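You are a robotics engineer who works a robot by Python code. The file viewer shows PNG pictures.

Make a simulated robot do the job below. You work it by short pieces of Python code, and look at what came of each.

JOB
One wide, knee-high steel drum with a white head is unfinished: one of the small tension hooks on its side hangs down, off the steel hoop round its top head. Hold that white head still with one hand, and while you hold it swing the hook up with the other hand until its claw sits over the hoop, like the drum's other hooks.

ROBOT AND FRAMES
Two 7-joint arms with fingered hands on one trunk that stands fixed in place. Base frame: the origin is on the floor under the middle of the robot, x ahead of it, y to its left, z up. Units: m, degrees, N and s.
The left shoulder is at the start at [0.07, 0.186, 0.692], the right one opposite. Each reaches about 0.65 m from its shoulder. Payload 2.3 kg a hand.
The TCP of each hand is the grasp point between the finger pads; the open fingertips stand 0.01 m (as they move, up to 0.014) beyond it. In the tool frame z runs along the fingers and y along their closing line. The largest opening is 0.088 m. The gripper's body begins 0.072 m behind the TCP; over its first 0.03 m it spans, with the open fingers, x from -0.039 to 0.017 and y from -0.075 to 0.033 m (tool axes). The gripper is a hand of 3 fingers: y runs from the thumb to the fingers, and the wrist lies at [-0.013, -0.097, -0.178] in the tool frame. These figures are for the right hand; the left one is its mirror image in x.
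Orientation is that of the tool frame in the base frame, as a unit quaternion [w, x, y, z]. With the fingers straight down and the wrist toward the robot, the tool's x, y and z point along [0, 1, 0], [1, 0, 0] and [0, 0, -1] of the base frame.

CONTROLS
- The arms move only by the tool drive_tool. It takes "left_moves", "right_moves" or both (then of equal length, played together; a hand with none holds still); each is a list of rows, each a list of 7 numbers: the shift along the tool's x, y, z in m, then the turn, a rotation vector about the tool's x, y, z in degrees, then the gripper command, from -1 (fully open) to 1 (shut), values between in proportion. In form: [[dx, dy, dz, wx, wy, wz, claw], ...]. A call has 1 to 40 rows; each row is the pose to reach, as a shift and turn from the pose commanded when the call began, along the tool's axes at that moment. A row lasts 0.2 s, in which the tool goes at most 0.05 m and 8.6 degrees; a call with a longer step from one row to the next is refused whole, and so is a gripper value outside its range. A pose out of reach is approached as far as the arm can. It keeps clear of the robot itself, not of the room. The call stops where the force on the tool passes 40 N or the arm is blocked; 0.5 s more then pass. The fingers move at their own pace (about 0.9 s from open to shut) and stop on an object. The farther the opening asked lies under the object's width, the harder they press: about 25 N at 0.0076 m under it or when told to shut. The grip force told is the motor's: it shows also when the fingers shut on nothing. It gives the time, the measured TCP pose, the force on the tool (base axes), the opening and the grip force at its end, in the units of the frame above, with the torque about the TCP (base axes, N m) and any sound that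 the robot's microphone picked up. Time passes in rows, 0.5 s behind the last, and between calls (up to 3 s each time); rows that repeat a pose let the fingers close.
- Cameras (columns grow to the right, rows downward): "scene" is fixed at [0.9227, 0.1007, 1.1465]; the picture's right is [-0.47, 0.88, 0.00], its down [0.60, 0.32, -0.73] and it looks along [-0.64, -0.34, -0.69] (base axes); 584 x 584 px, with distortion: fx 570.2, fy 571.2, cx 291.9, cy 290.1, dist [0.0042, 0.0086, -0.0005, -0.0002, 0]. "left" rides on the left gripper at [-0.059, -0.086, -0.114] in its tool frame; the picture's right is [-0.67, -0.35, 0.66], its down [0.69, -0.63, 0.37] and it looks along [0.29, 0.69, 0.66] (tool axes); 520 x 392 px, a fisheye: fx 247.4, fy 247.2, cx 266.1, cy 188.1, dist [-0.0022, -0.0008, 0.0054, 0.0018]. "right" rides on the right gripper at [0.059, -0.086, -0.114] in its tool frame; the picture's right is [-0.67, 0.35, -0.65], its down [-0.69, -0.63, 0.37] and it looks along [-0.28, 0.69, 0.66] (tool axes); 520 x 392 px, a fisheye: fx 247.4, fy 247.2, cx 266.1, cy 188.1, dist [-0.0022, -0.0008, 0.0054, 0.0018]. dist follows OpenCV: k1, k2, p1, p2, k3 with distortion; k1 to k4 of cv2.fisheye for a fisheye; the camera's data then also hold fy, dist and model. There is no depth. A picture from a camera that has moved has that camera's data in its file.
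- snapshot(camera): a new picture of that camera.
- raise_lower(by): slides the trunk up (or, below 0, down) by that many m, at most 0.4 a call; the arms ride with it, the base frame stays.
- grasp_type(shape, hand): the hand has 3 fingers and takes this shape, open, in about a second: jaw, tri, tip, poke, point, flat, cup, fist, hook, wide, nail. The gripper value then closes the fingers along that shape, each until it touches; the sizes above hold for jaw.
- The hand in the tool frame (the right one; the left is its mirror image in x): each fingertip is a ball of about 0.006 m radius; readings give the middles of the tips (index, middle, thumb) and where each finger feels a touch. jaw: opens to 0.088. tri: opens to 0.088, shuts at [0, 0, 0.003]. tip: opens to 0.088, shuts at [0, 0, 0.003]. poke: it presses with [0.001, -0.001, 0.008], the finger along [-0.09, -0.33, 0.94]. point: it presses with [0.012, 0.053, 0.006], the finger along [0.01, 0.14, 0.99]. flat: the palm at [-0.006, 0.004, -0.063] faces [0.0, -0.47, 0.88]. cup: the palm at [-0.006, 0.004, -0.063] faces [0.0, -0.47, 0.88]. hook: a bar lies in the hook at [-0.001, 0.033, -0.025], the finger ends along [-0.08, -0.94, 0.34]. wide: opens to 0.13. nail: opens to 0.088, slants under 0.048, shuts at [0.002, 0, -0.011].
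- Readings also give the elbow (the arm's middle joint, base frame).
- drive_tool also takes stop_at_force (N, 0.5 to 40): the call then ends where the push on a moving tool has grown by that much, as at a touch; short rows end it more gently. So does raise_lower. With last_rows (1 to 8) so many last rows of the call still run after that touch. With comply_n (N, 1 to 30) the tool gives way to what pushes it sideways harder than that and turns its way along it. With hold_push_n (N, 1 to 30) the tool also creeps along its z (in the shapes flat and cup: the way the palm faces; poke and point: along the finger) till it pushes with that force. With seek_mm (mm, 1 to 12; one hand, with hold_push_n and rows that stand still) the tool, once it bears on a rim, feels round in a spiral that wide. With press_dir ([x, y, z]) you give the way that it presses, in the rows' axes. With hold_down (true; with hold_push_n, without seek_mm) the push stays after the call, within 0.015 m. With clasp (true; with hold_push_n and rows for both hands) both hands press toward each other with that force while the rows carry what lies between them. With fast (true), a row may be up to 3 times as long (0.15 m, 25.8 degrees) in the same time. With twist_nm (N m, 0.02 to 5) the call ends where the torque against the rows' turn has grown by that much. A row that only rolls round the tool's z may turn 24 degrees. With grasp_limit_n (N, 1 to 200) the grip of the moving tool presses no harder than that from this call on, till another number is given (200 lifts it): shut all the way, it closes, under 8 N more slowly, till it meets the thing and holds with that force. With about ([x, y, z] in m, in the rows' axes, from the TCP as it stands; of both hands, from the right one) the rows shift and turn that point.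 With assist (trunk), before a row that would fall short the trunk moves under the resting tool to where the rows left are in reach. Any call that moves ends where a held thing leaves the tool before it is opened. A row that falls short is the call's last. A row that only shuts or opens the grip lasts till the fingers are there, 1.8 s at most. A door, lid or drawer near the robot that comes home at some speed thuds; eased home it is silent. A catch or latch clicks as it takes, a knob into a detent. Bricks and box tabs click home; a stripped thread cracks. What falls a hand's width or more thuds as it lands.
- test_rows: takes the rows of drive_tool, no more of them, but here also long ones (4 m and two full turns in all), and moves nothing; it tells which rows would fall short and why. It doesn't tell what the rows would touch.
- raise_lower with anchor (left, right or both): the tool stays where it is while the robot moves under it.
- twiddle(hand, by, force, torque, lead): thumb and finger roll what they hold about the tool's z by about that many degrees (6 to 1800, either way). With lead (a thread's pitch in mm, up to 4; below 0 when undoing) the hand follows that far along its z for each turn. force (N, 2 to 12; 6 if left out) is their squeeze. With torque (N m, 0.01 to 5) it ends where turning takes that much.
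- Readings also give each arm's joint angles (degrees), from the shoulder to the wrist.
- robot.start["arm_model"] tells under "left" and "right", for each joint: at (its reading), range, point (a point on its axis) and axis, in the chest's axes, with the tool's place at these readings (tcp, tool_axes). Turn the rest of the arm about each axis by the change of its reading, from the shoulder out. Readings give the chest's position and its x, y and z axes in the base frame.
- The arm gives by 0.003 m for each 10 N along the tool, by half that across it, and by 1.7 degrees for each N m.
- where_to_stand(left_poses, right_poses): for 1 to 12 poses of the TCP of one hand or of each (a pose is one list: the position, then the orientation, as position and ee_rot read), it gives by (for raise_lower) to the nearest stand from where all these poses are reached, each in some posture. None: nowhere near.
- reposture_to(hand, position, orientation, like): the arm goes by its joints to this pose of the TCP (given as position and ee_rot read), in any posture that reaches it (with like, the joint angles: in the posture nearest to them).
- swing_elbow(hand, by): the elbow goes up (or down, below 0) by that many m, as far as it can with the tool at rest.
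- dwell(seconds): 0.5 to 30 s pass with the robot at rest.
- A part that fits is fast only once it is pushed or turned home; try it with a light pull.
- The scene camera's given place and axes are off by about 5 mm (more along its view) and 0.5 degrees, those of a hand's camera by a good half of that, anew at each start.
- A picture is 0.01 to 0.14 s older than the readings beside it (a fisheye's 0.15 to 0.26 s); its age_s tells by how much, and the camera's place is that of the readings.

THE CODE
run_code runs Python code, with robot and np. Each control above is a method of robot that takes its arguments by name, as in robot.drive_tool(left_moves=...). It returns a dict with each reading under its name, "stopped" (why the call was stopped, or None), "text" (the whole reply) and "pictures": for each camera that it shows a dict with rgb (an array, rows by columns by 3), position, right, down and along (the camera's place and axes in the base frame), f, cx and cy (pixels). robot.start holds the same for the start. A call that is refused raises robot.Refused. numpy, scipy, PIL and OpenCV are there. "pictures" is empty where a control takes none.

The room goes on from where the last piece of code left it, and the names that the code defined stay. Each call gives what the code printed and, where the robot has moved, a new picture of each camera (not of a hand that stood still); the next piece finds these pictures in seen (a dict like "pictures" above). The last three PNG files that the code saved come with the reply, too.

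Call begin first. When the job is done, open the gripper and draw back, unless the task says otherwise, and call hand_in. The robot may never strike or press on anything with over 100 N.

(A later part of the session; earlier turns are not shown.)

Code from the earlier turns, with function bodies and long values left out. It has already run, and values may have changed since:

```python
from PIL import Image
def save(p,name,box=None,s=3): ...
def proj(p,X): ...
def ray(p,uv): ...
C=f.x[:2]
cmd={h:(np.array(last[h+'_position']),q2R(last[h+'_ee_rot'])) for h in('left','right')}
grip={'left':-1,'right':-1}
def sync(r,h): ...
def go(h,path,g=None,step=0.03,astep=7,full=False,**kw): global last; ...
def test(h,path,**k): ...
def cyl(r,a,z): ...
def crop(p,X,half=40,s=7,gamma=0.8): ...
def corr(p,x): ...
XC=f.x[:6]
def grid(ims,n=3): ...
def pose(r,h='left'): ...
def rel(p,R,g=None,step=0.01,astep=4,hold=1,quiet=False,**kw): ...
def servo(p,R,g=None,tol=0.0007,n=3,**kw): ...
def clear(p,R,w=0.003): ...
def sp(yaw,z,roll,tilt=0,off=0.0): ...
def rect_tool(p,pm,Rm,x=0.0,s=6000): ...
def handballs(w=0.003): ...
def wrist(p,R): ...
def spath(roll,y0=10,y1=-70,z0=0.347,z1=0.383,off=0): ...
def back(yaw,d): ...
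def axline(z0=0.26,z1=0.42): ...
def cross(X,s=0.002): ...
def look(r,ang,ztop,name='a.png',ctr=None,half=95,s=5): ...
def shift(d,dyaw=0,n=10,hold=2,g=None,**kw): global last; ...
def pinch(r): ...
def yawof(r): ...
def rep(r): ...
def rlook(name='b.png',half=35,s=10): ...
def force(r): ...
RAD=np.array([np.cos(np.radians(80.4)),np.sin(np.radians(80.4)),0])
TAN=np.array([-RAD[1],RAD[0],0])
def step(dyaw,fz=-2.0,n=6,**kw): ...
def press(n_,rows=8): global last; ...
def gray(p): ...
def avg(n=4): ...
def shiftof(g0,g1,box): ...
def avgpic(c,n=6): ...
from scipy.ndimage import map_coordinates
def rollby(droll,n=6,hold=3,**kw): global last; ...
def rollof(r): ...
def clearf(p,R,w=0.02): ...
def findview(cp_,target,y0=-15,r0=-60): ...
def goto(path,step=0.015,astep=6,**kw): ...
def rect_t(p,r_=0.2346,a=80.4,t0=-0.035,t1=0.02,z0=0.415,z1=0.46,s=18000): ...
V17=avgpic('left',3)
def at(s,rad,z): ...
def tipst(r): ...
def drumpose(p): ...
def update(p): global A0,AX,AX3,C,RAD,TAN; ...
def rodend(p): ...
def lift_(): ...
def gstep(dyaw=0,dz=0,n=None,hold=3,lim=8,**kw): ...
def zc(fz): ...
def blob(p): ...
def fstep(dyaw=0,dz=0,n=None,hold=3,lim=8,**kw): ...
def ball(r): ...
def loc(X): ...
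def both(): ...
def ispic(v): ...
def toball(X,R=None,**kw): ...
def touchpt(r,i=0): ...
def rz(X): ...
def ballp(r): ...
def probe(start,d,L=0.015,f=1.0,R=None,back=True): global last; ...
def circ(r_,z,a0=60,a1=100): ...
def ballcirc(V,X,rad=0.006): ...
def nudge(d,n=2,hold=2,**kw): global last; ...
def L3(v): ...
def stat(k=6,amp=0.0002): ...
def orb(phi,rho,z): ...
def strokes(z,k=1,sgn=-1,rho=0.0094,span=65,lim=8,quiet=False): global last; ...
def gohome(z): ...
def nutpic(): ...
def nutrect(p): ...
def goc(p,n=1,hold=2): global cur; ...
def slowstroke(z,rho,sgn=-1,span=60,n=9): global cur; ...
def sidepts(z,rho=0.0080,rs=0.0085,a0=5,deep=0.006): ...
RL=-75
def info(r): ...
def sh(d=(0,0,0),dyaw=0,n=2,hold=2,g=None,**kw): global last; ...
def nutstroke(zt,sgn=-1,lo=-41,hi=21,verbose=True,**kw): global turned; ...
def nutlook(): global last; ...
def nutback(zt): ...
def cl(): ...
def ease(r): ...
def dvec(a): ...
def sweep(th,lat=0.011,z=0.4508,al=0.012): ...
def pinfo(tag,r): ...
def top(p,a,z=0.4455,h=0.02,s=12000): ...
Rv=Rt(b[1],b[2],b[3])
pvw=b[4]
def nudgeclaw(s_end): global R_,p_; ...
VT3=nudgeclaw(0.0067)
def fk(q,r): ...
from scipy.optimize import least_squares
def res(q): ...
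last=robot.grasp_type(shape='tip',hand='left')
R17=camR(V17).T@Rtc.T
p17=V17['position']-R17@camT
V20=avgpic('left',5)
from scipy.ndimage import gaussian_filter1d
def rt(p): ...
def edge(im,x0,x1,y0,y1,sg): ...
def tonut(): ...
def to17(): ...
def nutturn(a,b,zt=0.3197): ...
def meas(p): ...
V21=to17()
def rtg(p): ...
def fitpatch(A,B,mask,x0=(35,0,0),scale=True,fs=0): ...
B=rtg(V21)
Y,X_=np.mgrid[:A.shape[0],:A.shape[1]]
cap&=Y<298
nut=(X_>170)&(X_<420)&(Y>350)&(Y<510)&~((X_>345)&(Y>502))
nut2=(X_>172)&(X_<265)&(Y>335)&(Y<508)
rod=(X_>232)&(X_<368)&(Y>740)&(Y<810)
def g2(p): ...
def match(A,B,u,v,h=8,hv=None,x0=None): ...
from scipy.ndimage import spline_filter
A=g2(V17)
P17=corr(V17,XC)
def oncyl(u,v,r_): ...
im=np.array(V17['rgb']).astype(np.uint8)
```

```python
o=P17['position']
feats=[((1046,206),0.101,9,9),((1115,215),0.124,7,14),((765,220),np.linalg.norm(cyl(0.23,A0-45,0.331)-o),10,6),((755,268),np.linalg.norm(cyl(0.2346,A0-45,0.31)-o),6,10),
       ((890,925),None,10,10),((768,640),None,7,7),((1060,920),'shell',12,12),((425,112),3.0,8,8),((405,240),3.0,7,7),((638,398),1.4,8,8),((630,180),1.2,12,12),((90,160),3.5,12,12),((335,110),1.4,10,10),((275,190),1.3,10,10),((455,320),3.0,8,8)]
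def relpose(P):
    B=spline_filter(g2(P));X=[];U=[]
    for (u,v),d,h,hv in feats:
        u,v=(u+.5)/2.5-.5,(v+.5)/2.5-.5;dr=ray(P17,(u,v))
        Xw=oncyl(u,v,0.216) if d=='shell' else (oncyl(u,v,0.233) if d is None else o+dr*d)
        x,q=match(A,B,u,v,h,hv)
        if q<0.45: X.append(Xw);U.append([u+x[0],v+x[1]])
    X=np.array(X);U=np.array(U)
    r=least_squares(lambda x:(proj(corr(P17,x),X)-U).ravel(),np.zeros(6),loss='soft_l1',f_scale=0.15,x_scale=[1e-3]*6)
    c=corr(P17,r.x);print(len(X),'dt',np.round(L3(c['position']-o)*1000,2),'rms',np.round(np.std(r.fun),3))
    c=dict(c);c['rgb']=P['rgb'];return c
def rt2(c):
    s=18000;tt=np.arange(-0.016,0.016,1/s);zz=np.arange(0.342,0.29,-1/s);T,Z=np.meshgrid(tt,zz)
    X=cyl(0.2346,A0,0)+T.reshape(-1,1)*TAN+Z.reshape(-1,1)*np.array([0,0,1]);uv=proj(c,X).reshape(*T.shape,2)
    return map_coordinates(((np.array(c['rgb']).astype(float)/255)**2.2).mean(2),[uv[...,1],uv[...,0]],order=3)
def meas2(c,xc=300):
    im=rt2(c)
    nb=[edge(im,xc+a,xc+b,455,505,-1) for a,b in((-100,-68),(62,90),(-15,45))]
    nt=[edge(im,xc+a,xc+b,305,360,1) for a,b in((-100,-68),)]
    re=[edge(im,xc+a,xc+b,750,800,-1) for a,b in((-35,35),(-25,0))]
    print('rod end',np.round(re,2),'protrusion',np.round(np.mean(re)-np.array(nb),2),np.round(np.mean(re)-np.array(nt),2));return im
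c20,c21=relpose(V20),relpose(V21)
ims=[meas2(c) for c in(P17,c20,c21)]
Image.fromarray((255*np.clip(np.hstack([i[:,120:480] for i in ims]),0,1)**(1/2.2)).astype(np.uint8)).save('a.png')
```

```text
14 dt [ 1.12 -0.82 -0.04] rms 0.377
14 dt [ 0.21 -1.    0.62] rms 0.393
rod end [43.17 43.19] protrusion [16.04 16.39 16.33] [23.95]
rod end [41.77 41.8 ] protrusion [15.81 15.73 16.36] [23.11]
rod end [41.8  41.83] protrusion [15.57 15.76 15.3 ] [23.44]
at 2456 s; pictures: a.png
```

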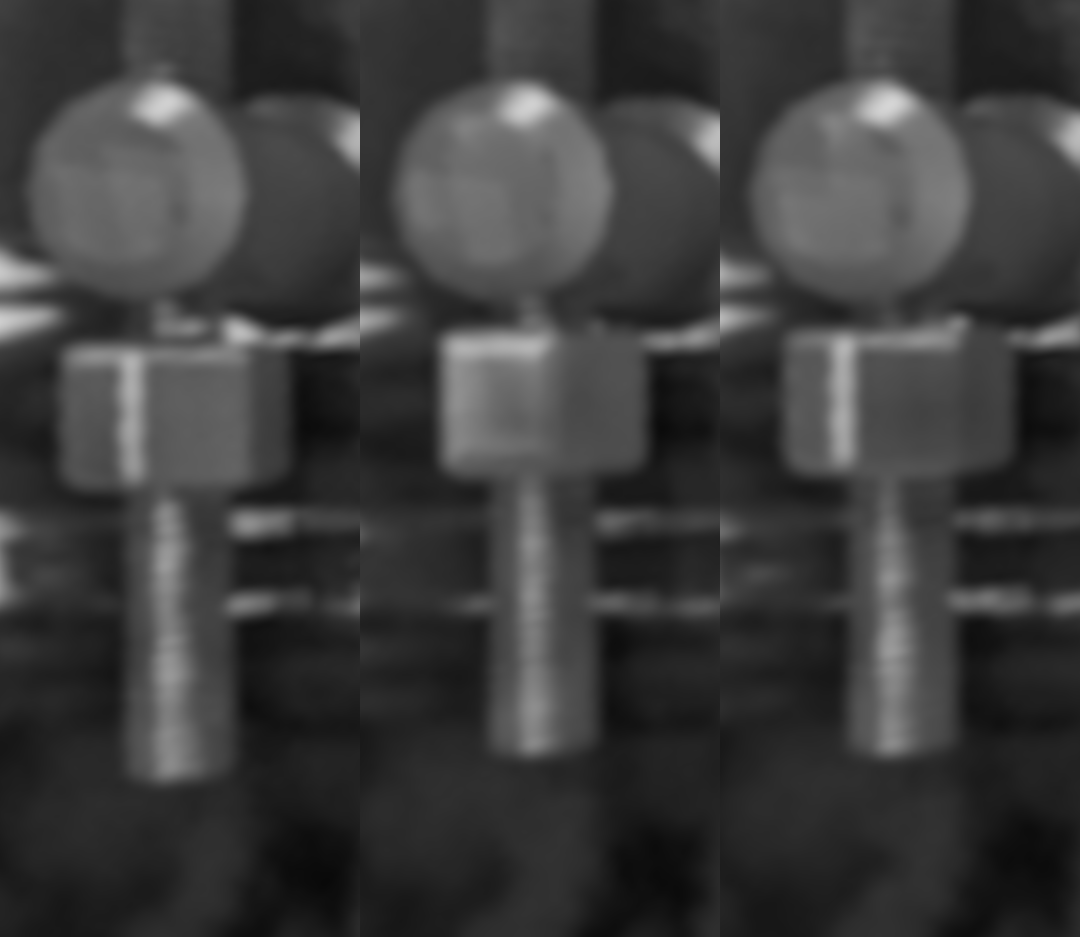

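```python
tonut();nutturn(-13,17);nutturn(-43,17);nutturn(-43,-9)
V22=to17();cs=[relpose(V22)]
for k in range(2):
    sh(RAD*0.006,n=2,hold=0);rel(p17,R17,quiet=True);rel(p17,R17,quiet=True);cs.append(relpose(avgpic('left',6)))
ims=[meas2(c) for c in[P17]+cs]
Image.fromarray((255*np.clip(np.hstack([i[:,140:460] for i in ims]),0,1)**(1/2.2)).astype(np.uint8)).save('a.png')
```

```text
path clearance 0.019
2463.9 None [0.3983, 0.0073, 0.3212] err [0.3 2.4 0.9] [-0.2 -0.2 -0.1] F [-0.32, -0.05, 0.13] w 0.0247 gf 0.1 touch None J [ 53.  45.  88.  92.  31. -15. -70.] RF 9.58 10
2474.8  pinch [ 0.0015 -0.0003  0.3206] yaw -13 w 0.0076 gf 8.0 F [ 0.1 -0.1  0.1] T [0.02, 0.0, 0.01] idx [ 0.0044 -0.0013  0.3225] th [-0.0037  0.0005  0.3208] RF 8.8 []
2477.6  pinch [0.0024 0.0007 0.3194] yaw 17 w 0.0076 gf 7.9 F [-2.2 -0.   0.4] T [-0.01, -0.03, -0.04] idx [0.0058 0.     0.322 ] th [-0.0032 -0.0034  0.3205] RF 9.1 []
2486.3  pinch [0.0008 0.0002 0.3203] yaw -43 w 0.0086 gf 8.0 F [-0.1 -0.4 -0.2] T [0.01, -0.02, 0.02] idx [ 0.0037 -0.002   0.3206] th [-0.0039  0.0043  0.3199] RF 9.7 []
2489.8  pinch [ 0.0018 -0.0001  0.319 ] yaw 17 w 0.0076 gf 8.0 F [-0.9  0.7  0. ] T [0.03, 0.02, 0.0] idx [0.0061 0.0009 0.3202] th [-0.0033 -0.0027  0.3199] RF 8.0 []
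2498.8  pinch [0.     0.0021 0.3206] yaw -42 w 0.0036 gf 7.9 F [ 0.7 -0.4 -0.1] T [-0.01, -0.03, -0.02] idx [ 0.0029 -0.0017  0.3221] th [-0.005   0.0051  0.3203] RF 8.8 []
2501.6  pinch [0.0011 0.0023 0.3202] yaw -9 w 0.0031 gf 8.0 F [-1.5  1.9  1.2] T [0.03, 0.02, -0.01] idx [0.0031 0.0015 0.3205] th [-0.0056  0.0015  0.3195] RF 10.7 []
path clearance 0.018
2513.1 None [0.4609, -0.0319, 0.2424] err [-1.2 -0.6 -1.3] [ 0.1  0.3 -0.1] F [-0.11, 0.33, -0.05] w 0.0204 gf 0.1 touch None J [ 56.  19.  81.  52.  25. -25. -89.] RF 9.48 10
13 dt [ 0.41 -1.62 -0.45] rms 0.395
15 dt [ 0.56 -1.36  1.16] rms 0.396
14 dt [ 0.65 -1.37  0.66] rms 0.359
rod end [43.17 43.19] protrusion [16.04 16.39 16.33] [23.95]
rod end [41.74 41.79] protrusion [15.85 16.08 15.46] [23.79]
rod end [41.86 41.88] protrusion [15.82 16.07 16.06] [23.67]
rod end [41.85 41.88] protrusion [15.87 16.11 15.44] [23.79]
at 2529 s; pictures: scene, left, a.png
```

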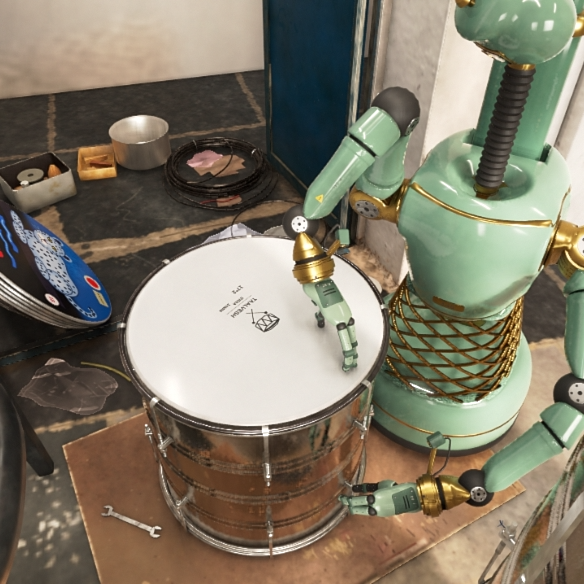

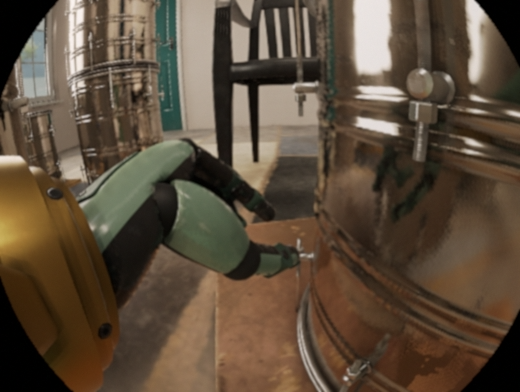

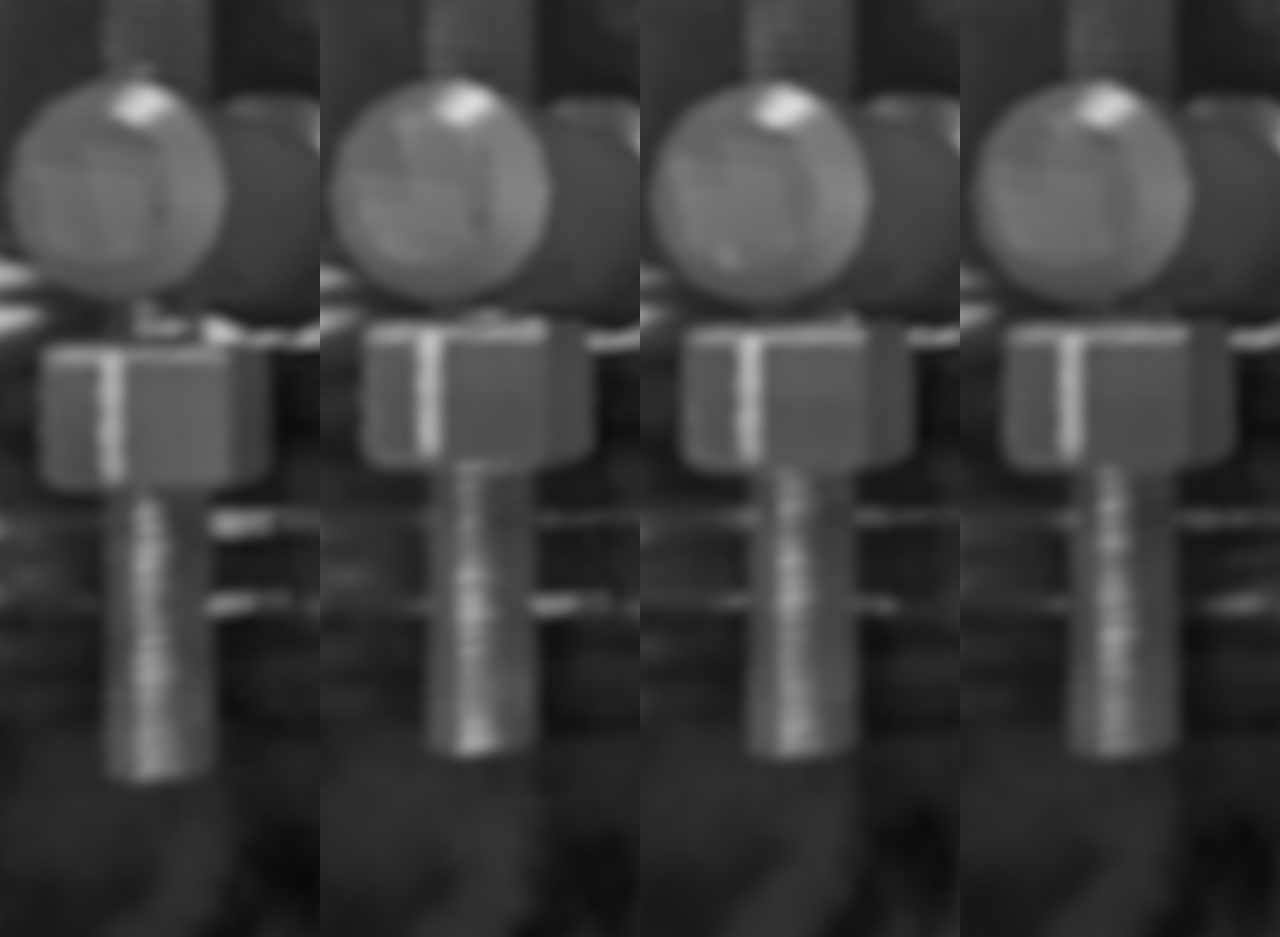

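```python
tonut();nutturn(-13,17);nutturn(-43,14)
V23=to17();c23=relpose(V23)
ims=[meas2(c) for c in(P17,c23)]
Image.fromarray((255*np.clip(np.hstack([i[:,120:480] for i in ims]),0,1)**(1/2.2)).astype(np.uint8)).save('b.png')
path=[(p17+RAD*0.03,R17),(pvw+RAD*0.03,Rv),(pvw,Rv)]
t=test('left',path,base=pose(last))
```

```text
path clearance 0.018
2536.8 None [0.3967, 0.0068, 0.3205] err [-1.3  1.9  0.2] [-0.1 -0.3 -0.3] F [-0.16, 0.12, 0.22] w 0.0204 gf 0.1 touch None J [ 56.  46.  85.  92.  38. -16. -75.] RF 10.56 10
2546.9  pinch [ 0.0002 -0.0006  0.3194] yaw -12 w 0.0035 gf 7.9 F [-0.7 -0.3  0.2] T [-0.01, 0.01, -0.01] idx [ 0.0045 -0.0016  0.3192] th [-0.0062 -0.0009  0.3191] RF 9.9 []
2549.7  pinch [-0.001   0.0018  0.3196] yaw 17 w 0.0032 gf 7.7 F [-0.1 -1.2 -0. ] T [-0.02, 0.01, -0.02] idx [0.0035 0.0037 0.3199] th [-0.0051 -0.0006  0.3196] RF 9.7 []
2559.8  pinch [-0.0006 -0.0007  0.3195] yaw -42 w 0.0027 gf 8.1 F [ 0.6 -0.8  0.1] T [0.04, -0.06, -0.03] idx [ 0.0005 -0.0039  0.32  ] th [-0.0063  0.0024  0.3198] RF 10.6 []
2562.4 stopped in row 9 (left hand): the force  pinch [ 0.0008 -0.0048  0.3191] yaw 0 w 0.0024 gf 7.9 F [ 4.1 -4.5  0.5] T [0.01, 0.06, 0.0] idx [ 0.0052 -0.0006  0.3211] th [-0.0045 -0.0013  0.3202] RF 11.1 []
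path clearance 0.018
2574.9 None [0.4603, -0.0325, 0.2419] err [-1.8 -1.2 -1.8] [0.3 0.2 0.1] F [-0.06, -0.17, -0.13] w 0.0236 gf 0.1 touch None J [ 57.  19.  79.  51.  28. -26. -91.] RF 9.98 10
13 dt [ 1.08 -1.67 -0.07] rms 0.356
rod end [43.17 43.19] protrusion [16.04 16.39 16.33] [23.95]
rod end [41.7  41.71] protrusion [16.25 16.26 15.52] [23.74]
every row is in reach
left fingertips at the last pose, as now bent (base frame): [[0.495, -0.045, 0.385], [0.483, -0.014, 0.419], [0.461, -0.036, 0.386]]
at 2580 s; pictures: scene, left, b.png
```

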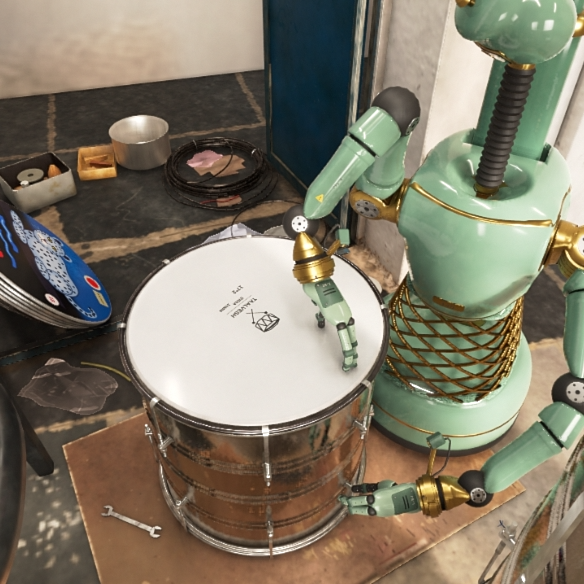

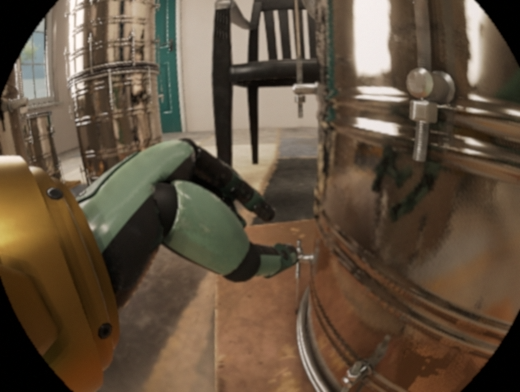

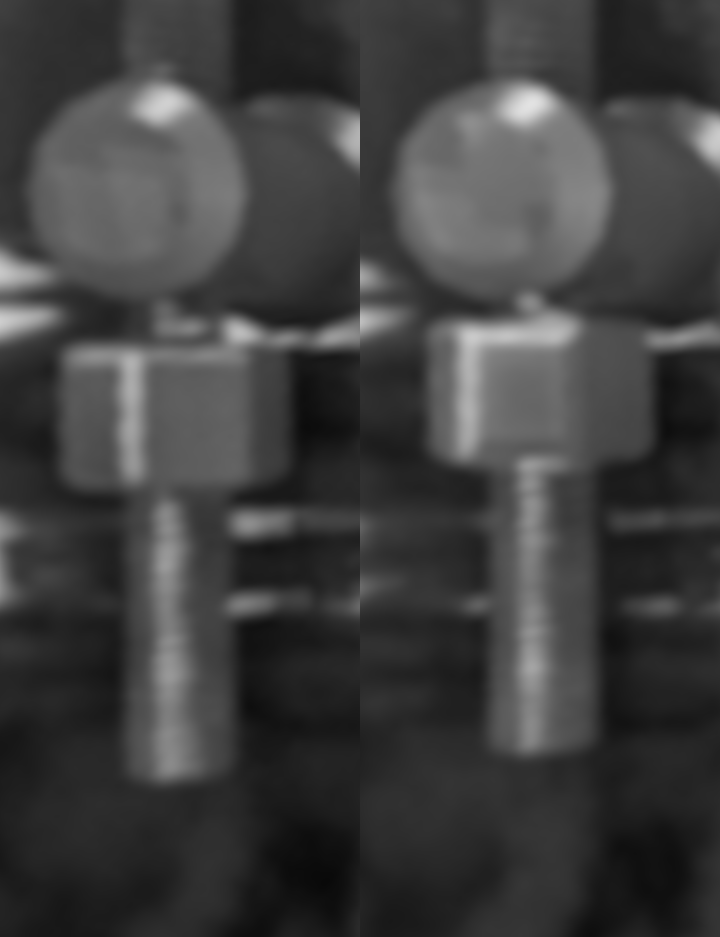

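```python
goto(path)
VT4=avgpic('left',4);print(loc(VT4['position']))
Image.fromarray(np.hstack([top(corr(p,XC),A0,h=0.02,s=15000) for p in(VT3,VT4)])).save('a.png')
```

```text
path clearance 0.014
2591.6 None [0.4817, -0.0387, 0.3888] err [5.  2.1 2. ] [-0.3  0.1 -0.4] F [-0.18, 0.18, -0.08] w 0.0236 gf 0.1 touch None J [121.  -4.  22.  77.  53. -14. -44.] RF 9.9 10
[0.003  0.0393 0.5155]
at 2593 s; pictures: scene, left, a.png
```

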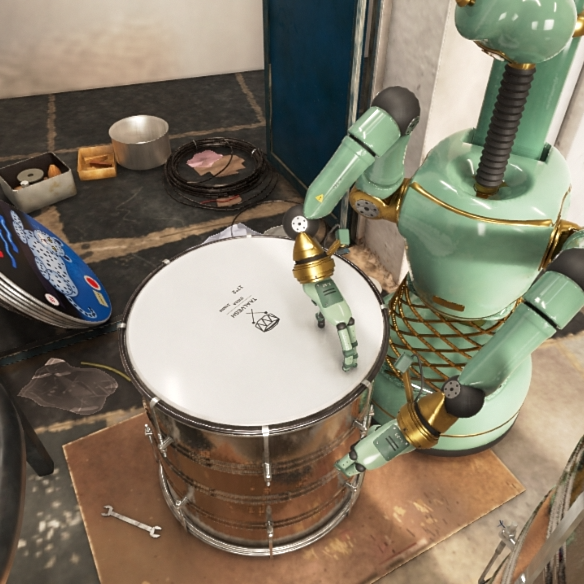

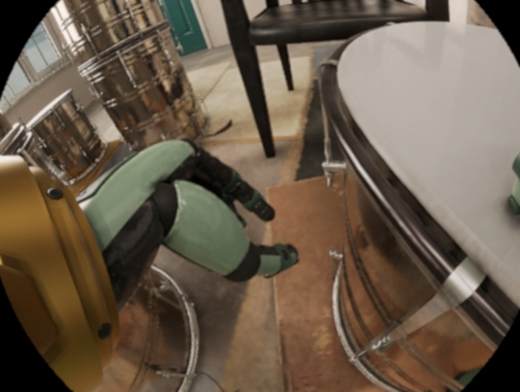

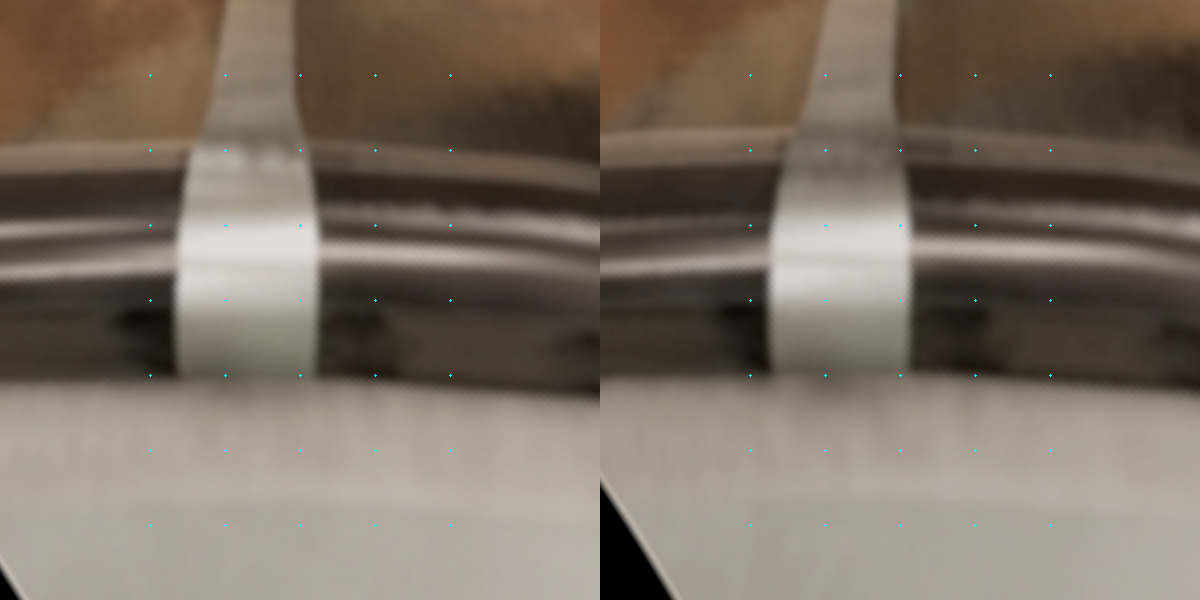

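```python
pm,Rm=pose(last)
path=[(pm+RAD*0.03+np.array([-0.01,0,0.03]),Rm),(np.array([0.42,0.08,0.55]),Rm)]
test('left',path,base=pose(last))
goto(path)
info(sh(n=1,hold=4,g=-1,grasp_limit_n=200))
sync(last,'right');pr_,Rr_=cmd['right'];grip['right']=-1
test('right',[(pr_+[0,0,0.02],Rr_),(pr_+[-0.01,-0.03,0.13],Rr_)])
r=go('right',[(pr_+[0,0,0.02],Rr_)],g=-1,step=0.005)
r=go('right',[(pr_+[-0.01,-0.03,0.13],Rr_)],g=-1,step=0.02)
last=robot.dwell(seconds=5);print(last['text'])
S=avgpic('scene',6);update(S)
save(S,'a.png',box=(100,220,440,570),s=3.2)
```

```text
every row is in reach
left fingertips at the last pose, as now bent (base frame): [[0.433, 0.072, 0.547], [0.421, 0.104, 0.581], [0.399, 0.082, 0.548]]
path clearance 0.018
2605.3 None [0.4166, 0.079, 0.5488] err [-3.4 -1.  -1.2] [ 0.1 -0.1  0. ] F [0.08, 0.17, -0.19] w 0.0236 gf 0.1 touch None J [161.   7.   2.  97.  43. -42. -33.] RF 9.73 10
2607.8  pinch [0.0062 0.128  0.5465] yaw -15 w 0.0854 gf 0.0 F [ 0.1  0.2 -0.1] T [0.0, -0.01, 0.01] idx None th None RF 10.1 []
right hand would fall short: row 3, 4, 5 (row 3: the arm would meet the robot's body; short by 0.01 m and 0.0 degrees; another posture of the arm reaches the last pose; with assist the robot looks for a place from which the rows are in reach)
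right fingertips at the last pose, as now bent (base frame): [[0.36, -0.115, 0.579], [0.372, -0.122, 0.578], [0.309, -0.195, 0.579]]
t 2609.6 stopped None
right [0.3457, -0.1286, 0.4708] [0.002, 0.3, 0.954, 0.009] F [-0.1, -0.2, -0.2] T [-0.01, 0.04, -0.03] w 0.0874 gf 0.1 J [167.2, -14.7, -18.9, 123.0, -110.6, 58.4, 66.4] el [0.1411, -0.1361, 0.7587]
t 2611.3 stopped None
right [0.3422, -0.1432, 0.5147] [0.003, 0.3, 0.954, 0.009] F [0.2, -0.5, 0.3] T [-0.04, 0.02, 0.02] w 0.0874 gf 0.0 J [169.7, -20.0, -28.2, 117.1, -114.7, 72.2, 72.2] el [0.1299, -0.1174, 0.7602]
t: 2616.3
left_position: [0.4203, 0.0791, 0.5489]
left_ee_rot: [0.156, 0.767, 0.586, -0.208]
left_force: [-1.3, 0.5, -0.5]
left_mean force: [-0.07, -0.01, 0.04]
left_wrist_torque: [-0.02, 0.0, 0.01]
left_width: 0.0853
left_gripper_force: 0.0
left_shape: tip
left_fingertips: [[-0.0002, 0.047, 0.0017], [0.0067, -0.0031, -0.04], [-0.0008, -0.0503, 0.002]]
left_joint angles: [165.1, 6.4, 2.2, 99.5, 42.9, -41.9, -33.0]
left_elbow: [0.1506, 0.2103, 0.7621]
right_position: [0.3422, -0.1437, 0.515]
right_ee_rot: [0.002, 0.3, 0.954, 0.009]
right_force: [0.6, 0.9, -1.0]
right_mean force: [0.0, 0.05, 0.06]
right_wrist_torque: [0.01, -0.02, -0.04]
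right_width: 0.0874
right_gripper_force: 0.1
right_shape: jaw
right_fingertips: [[0.0048, 0.0498, 0.0018], [-0.0089, 0.0504, 0.0035], [-0.0005, -0.0505, 0.0005]]
right_joint angles: [169.7, -20.0, -28.3, 117.1, -114.8, 72.3, 72.2]
right_elbow: [0.1299, -0.1174, 0.7602]
trunk travel left (down, up): [-0.106, 0.734]
chest position: [0.0013, -0.0011, 0.5495]
chest axes: [[1.0, 0.0, -0.0013], [0.0, 1.0, -0.0002], [0.0013, 0.0002, 1.0]]
drum shift [0.8614 1.4549] 0.38399391799267485 res 0.2700389434739034 AX [ 0.3892 -0.0473]
at 2616 s; pictures: scene, right, left, a.png
```

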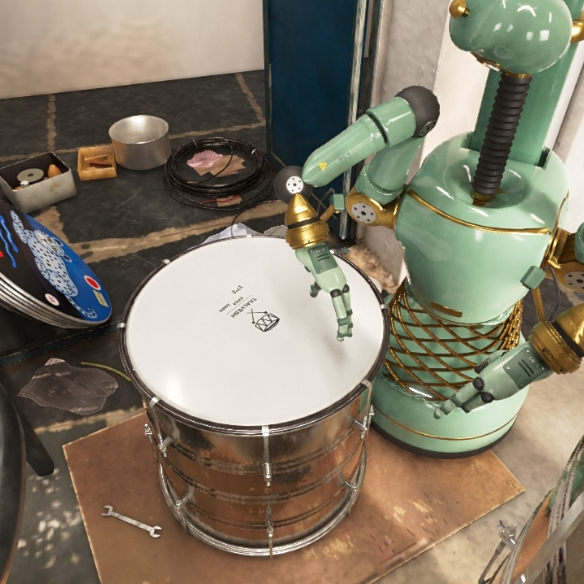

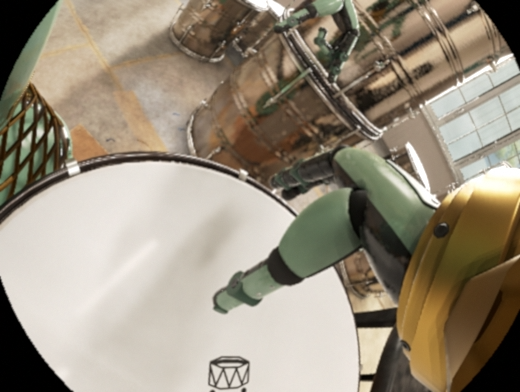

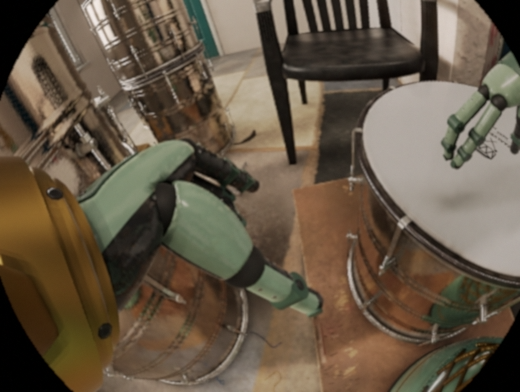

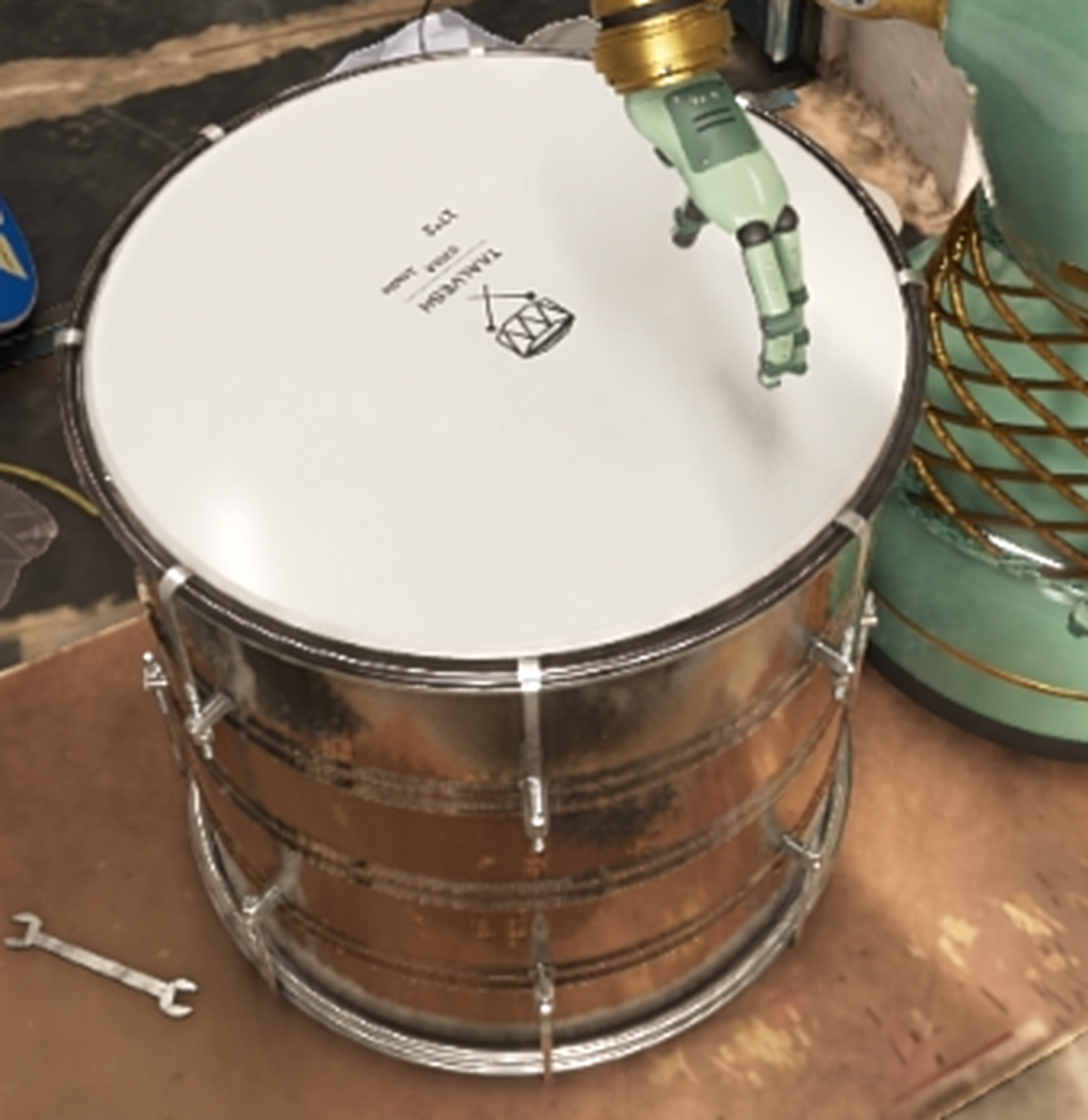

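```python
r=robot.raise_lower(by=0.15);last=robot.dwell(seconds=4)
print(r['stopped'],last['left_position'],last['right_position'],last['left_mean force'],last['right_mean force'],last['left_width'],last['right_width'])
S=avgpic('scene',6);update(S);S0_=robot.start['pictures']['scene']
Image.fromarray(np.hstack([np.array(S0_['rgb']).astype(np.uint8),np.array(S['rgb']).astype(np.uint8)])).save('a.png')
Image.fromarray(np.hstack([crop(p,at(0,0,0.38),half=45,s=6,gamma=1)[0] for p in(S0_,S)])).save('b.png')
```

```text
None [0.4196, 0.0791, 0.6983] [0.3426, -0.141, 0.665] [-0.03, 0.07, -0.04] [-0.09, -0.11, -0.01] 0.0853 0.0874
drum shift [0.852  1.4542] 0.38256166035838796 res 0.24471033985284985 AX [ 0.3892 -0.0473]
at 2623 s; pictures: scene, right, left, a.png, b.png
```

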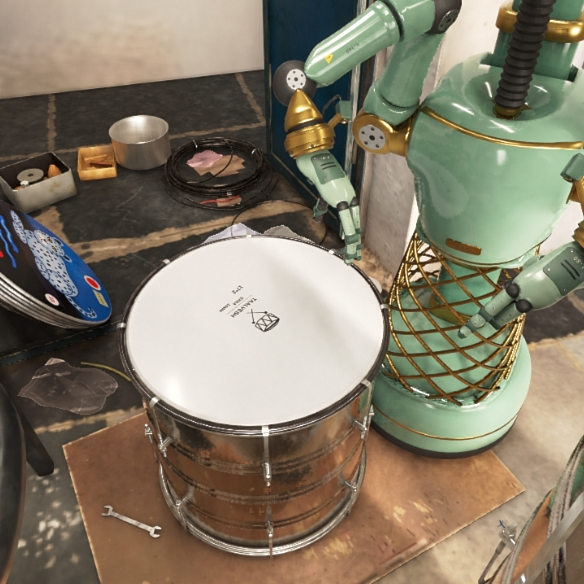

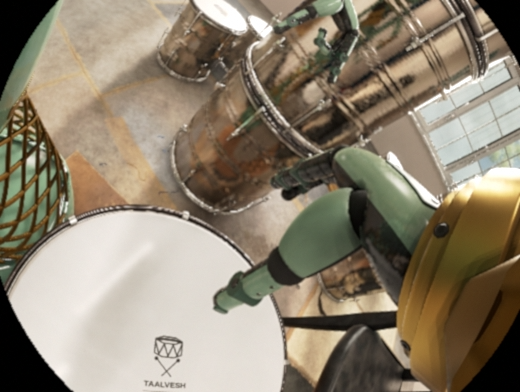

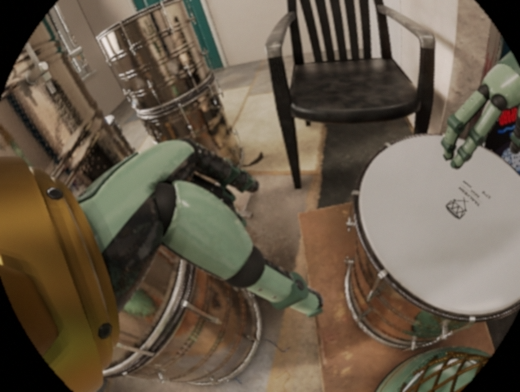

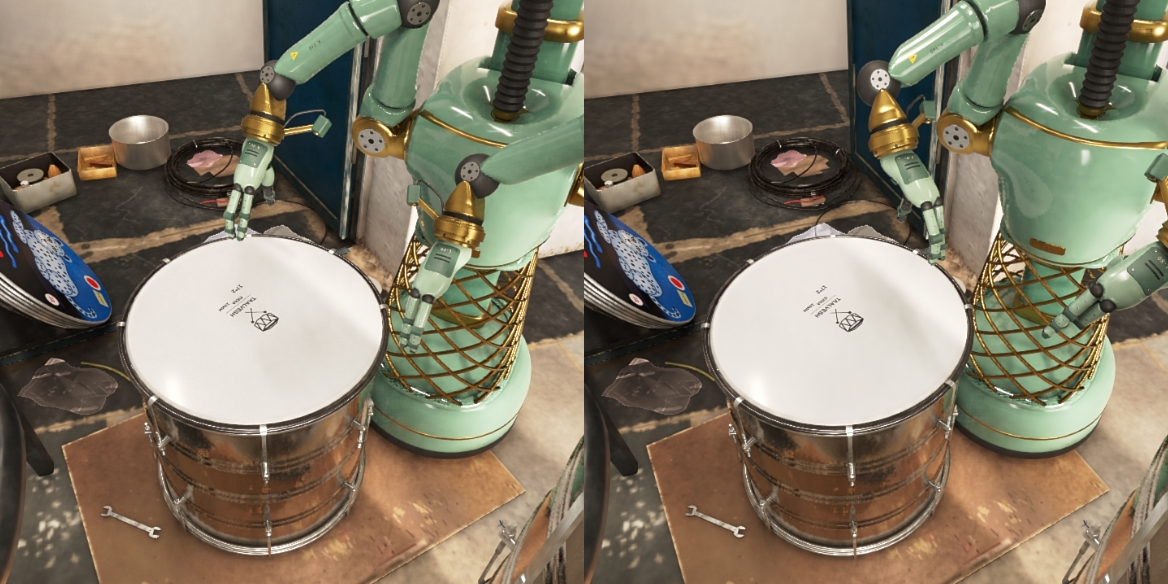

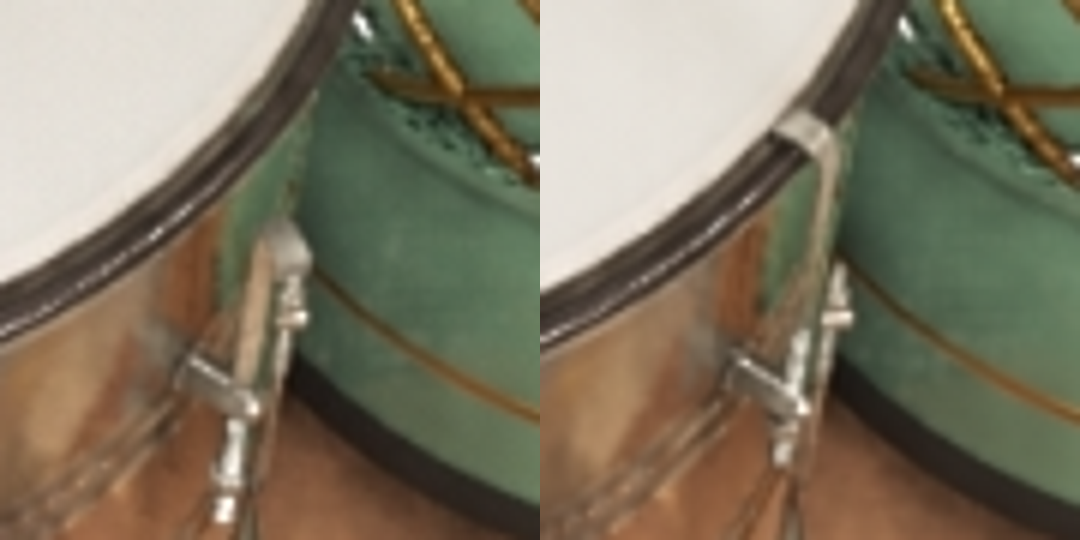

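Request:
hand_in()

```text
Handed in.
```

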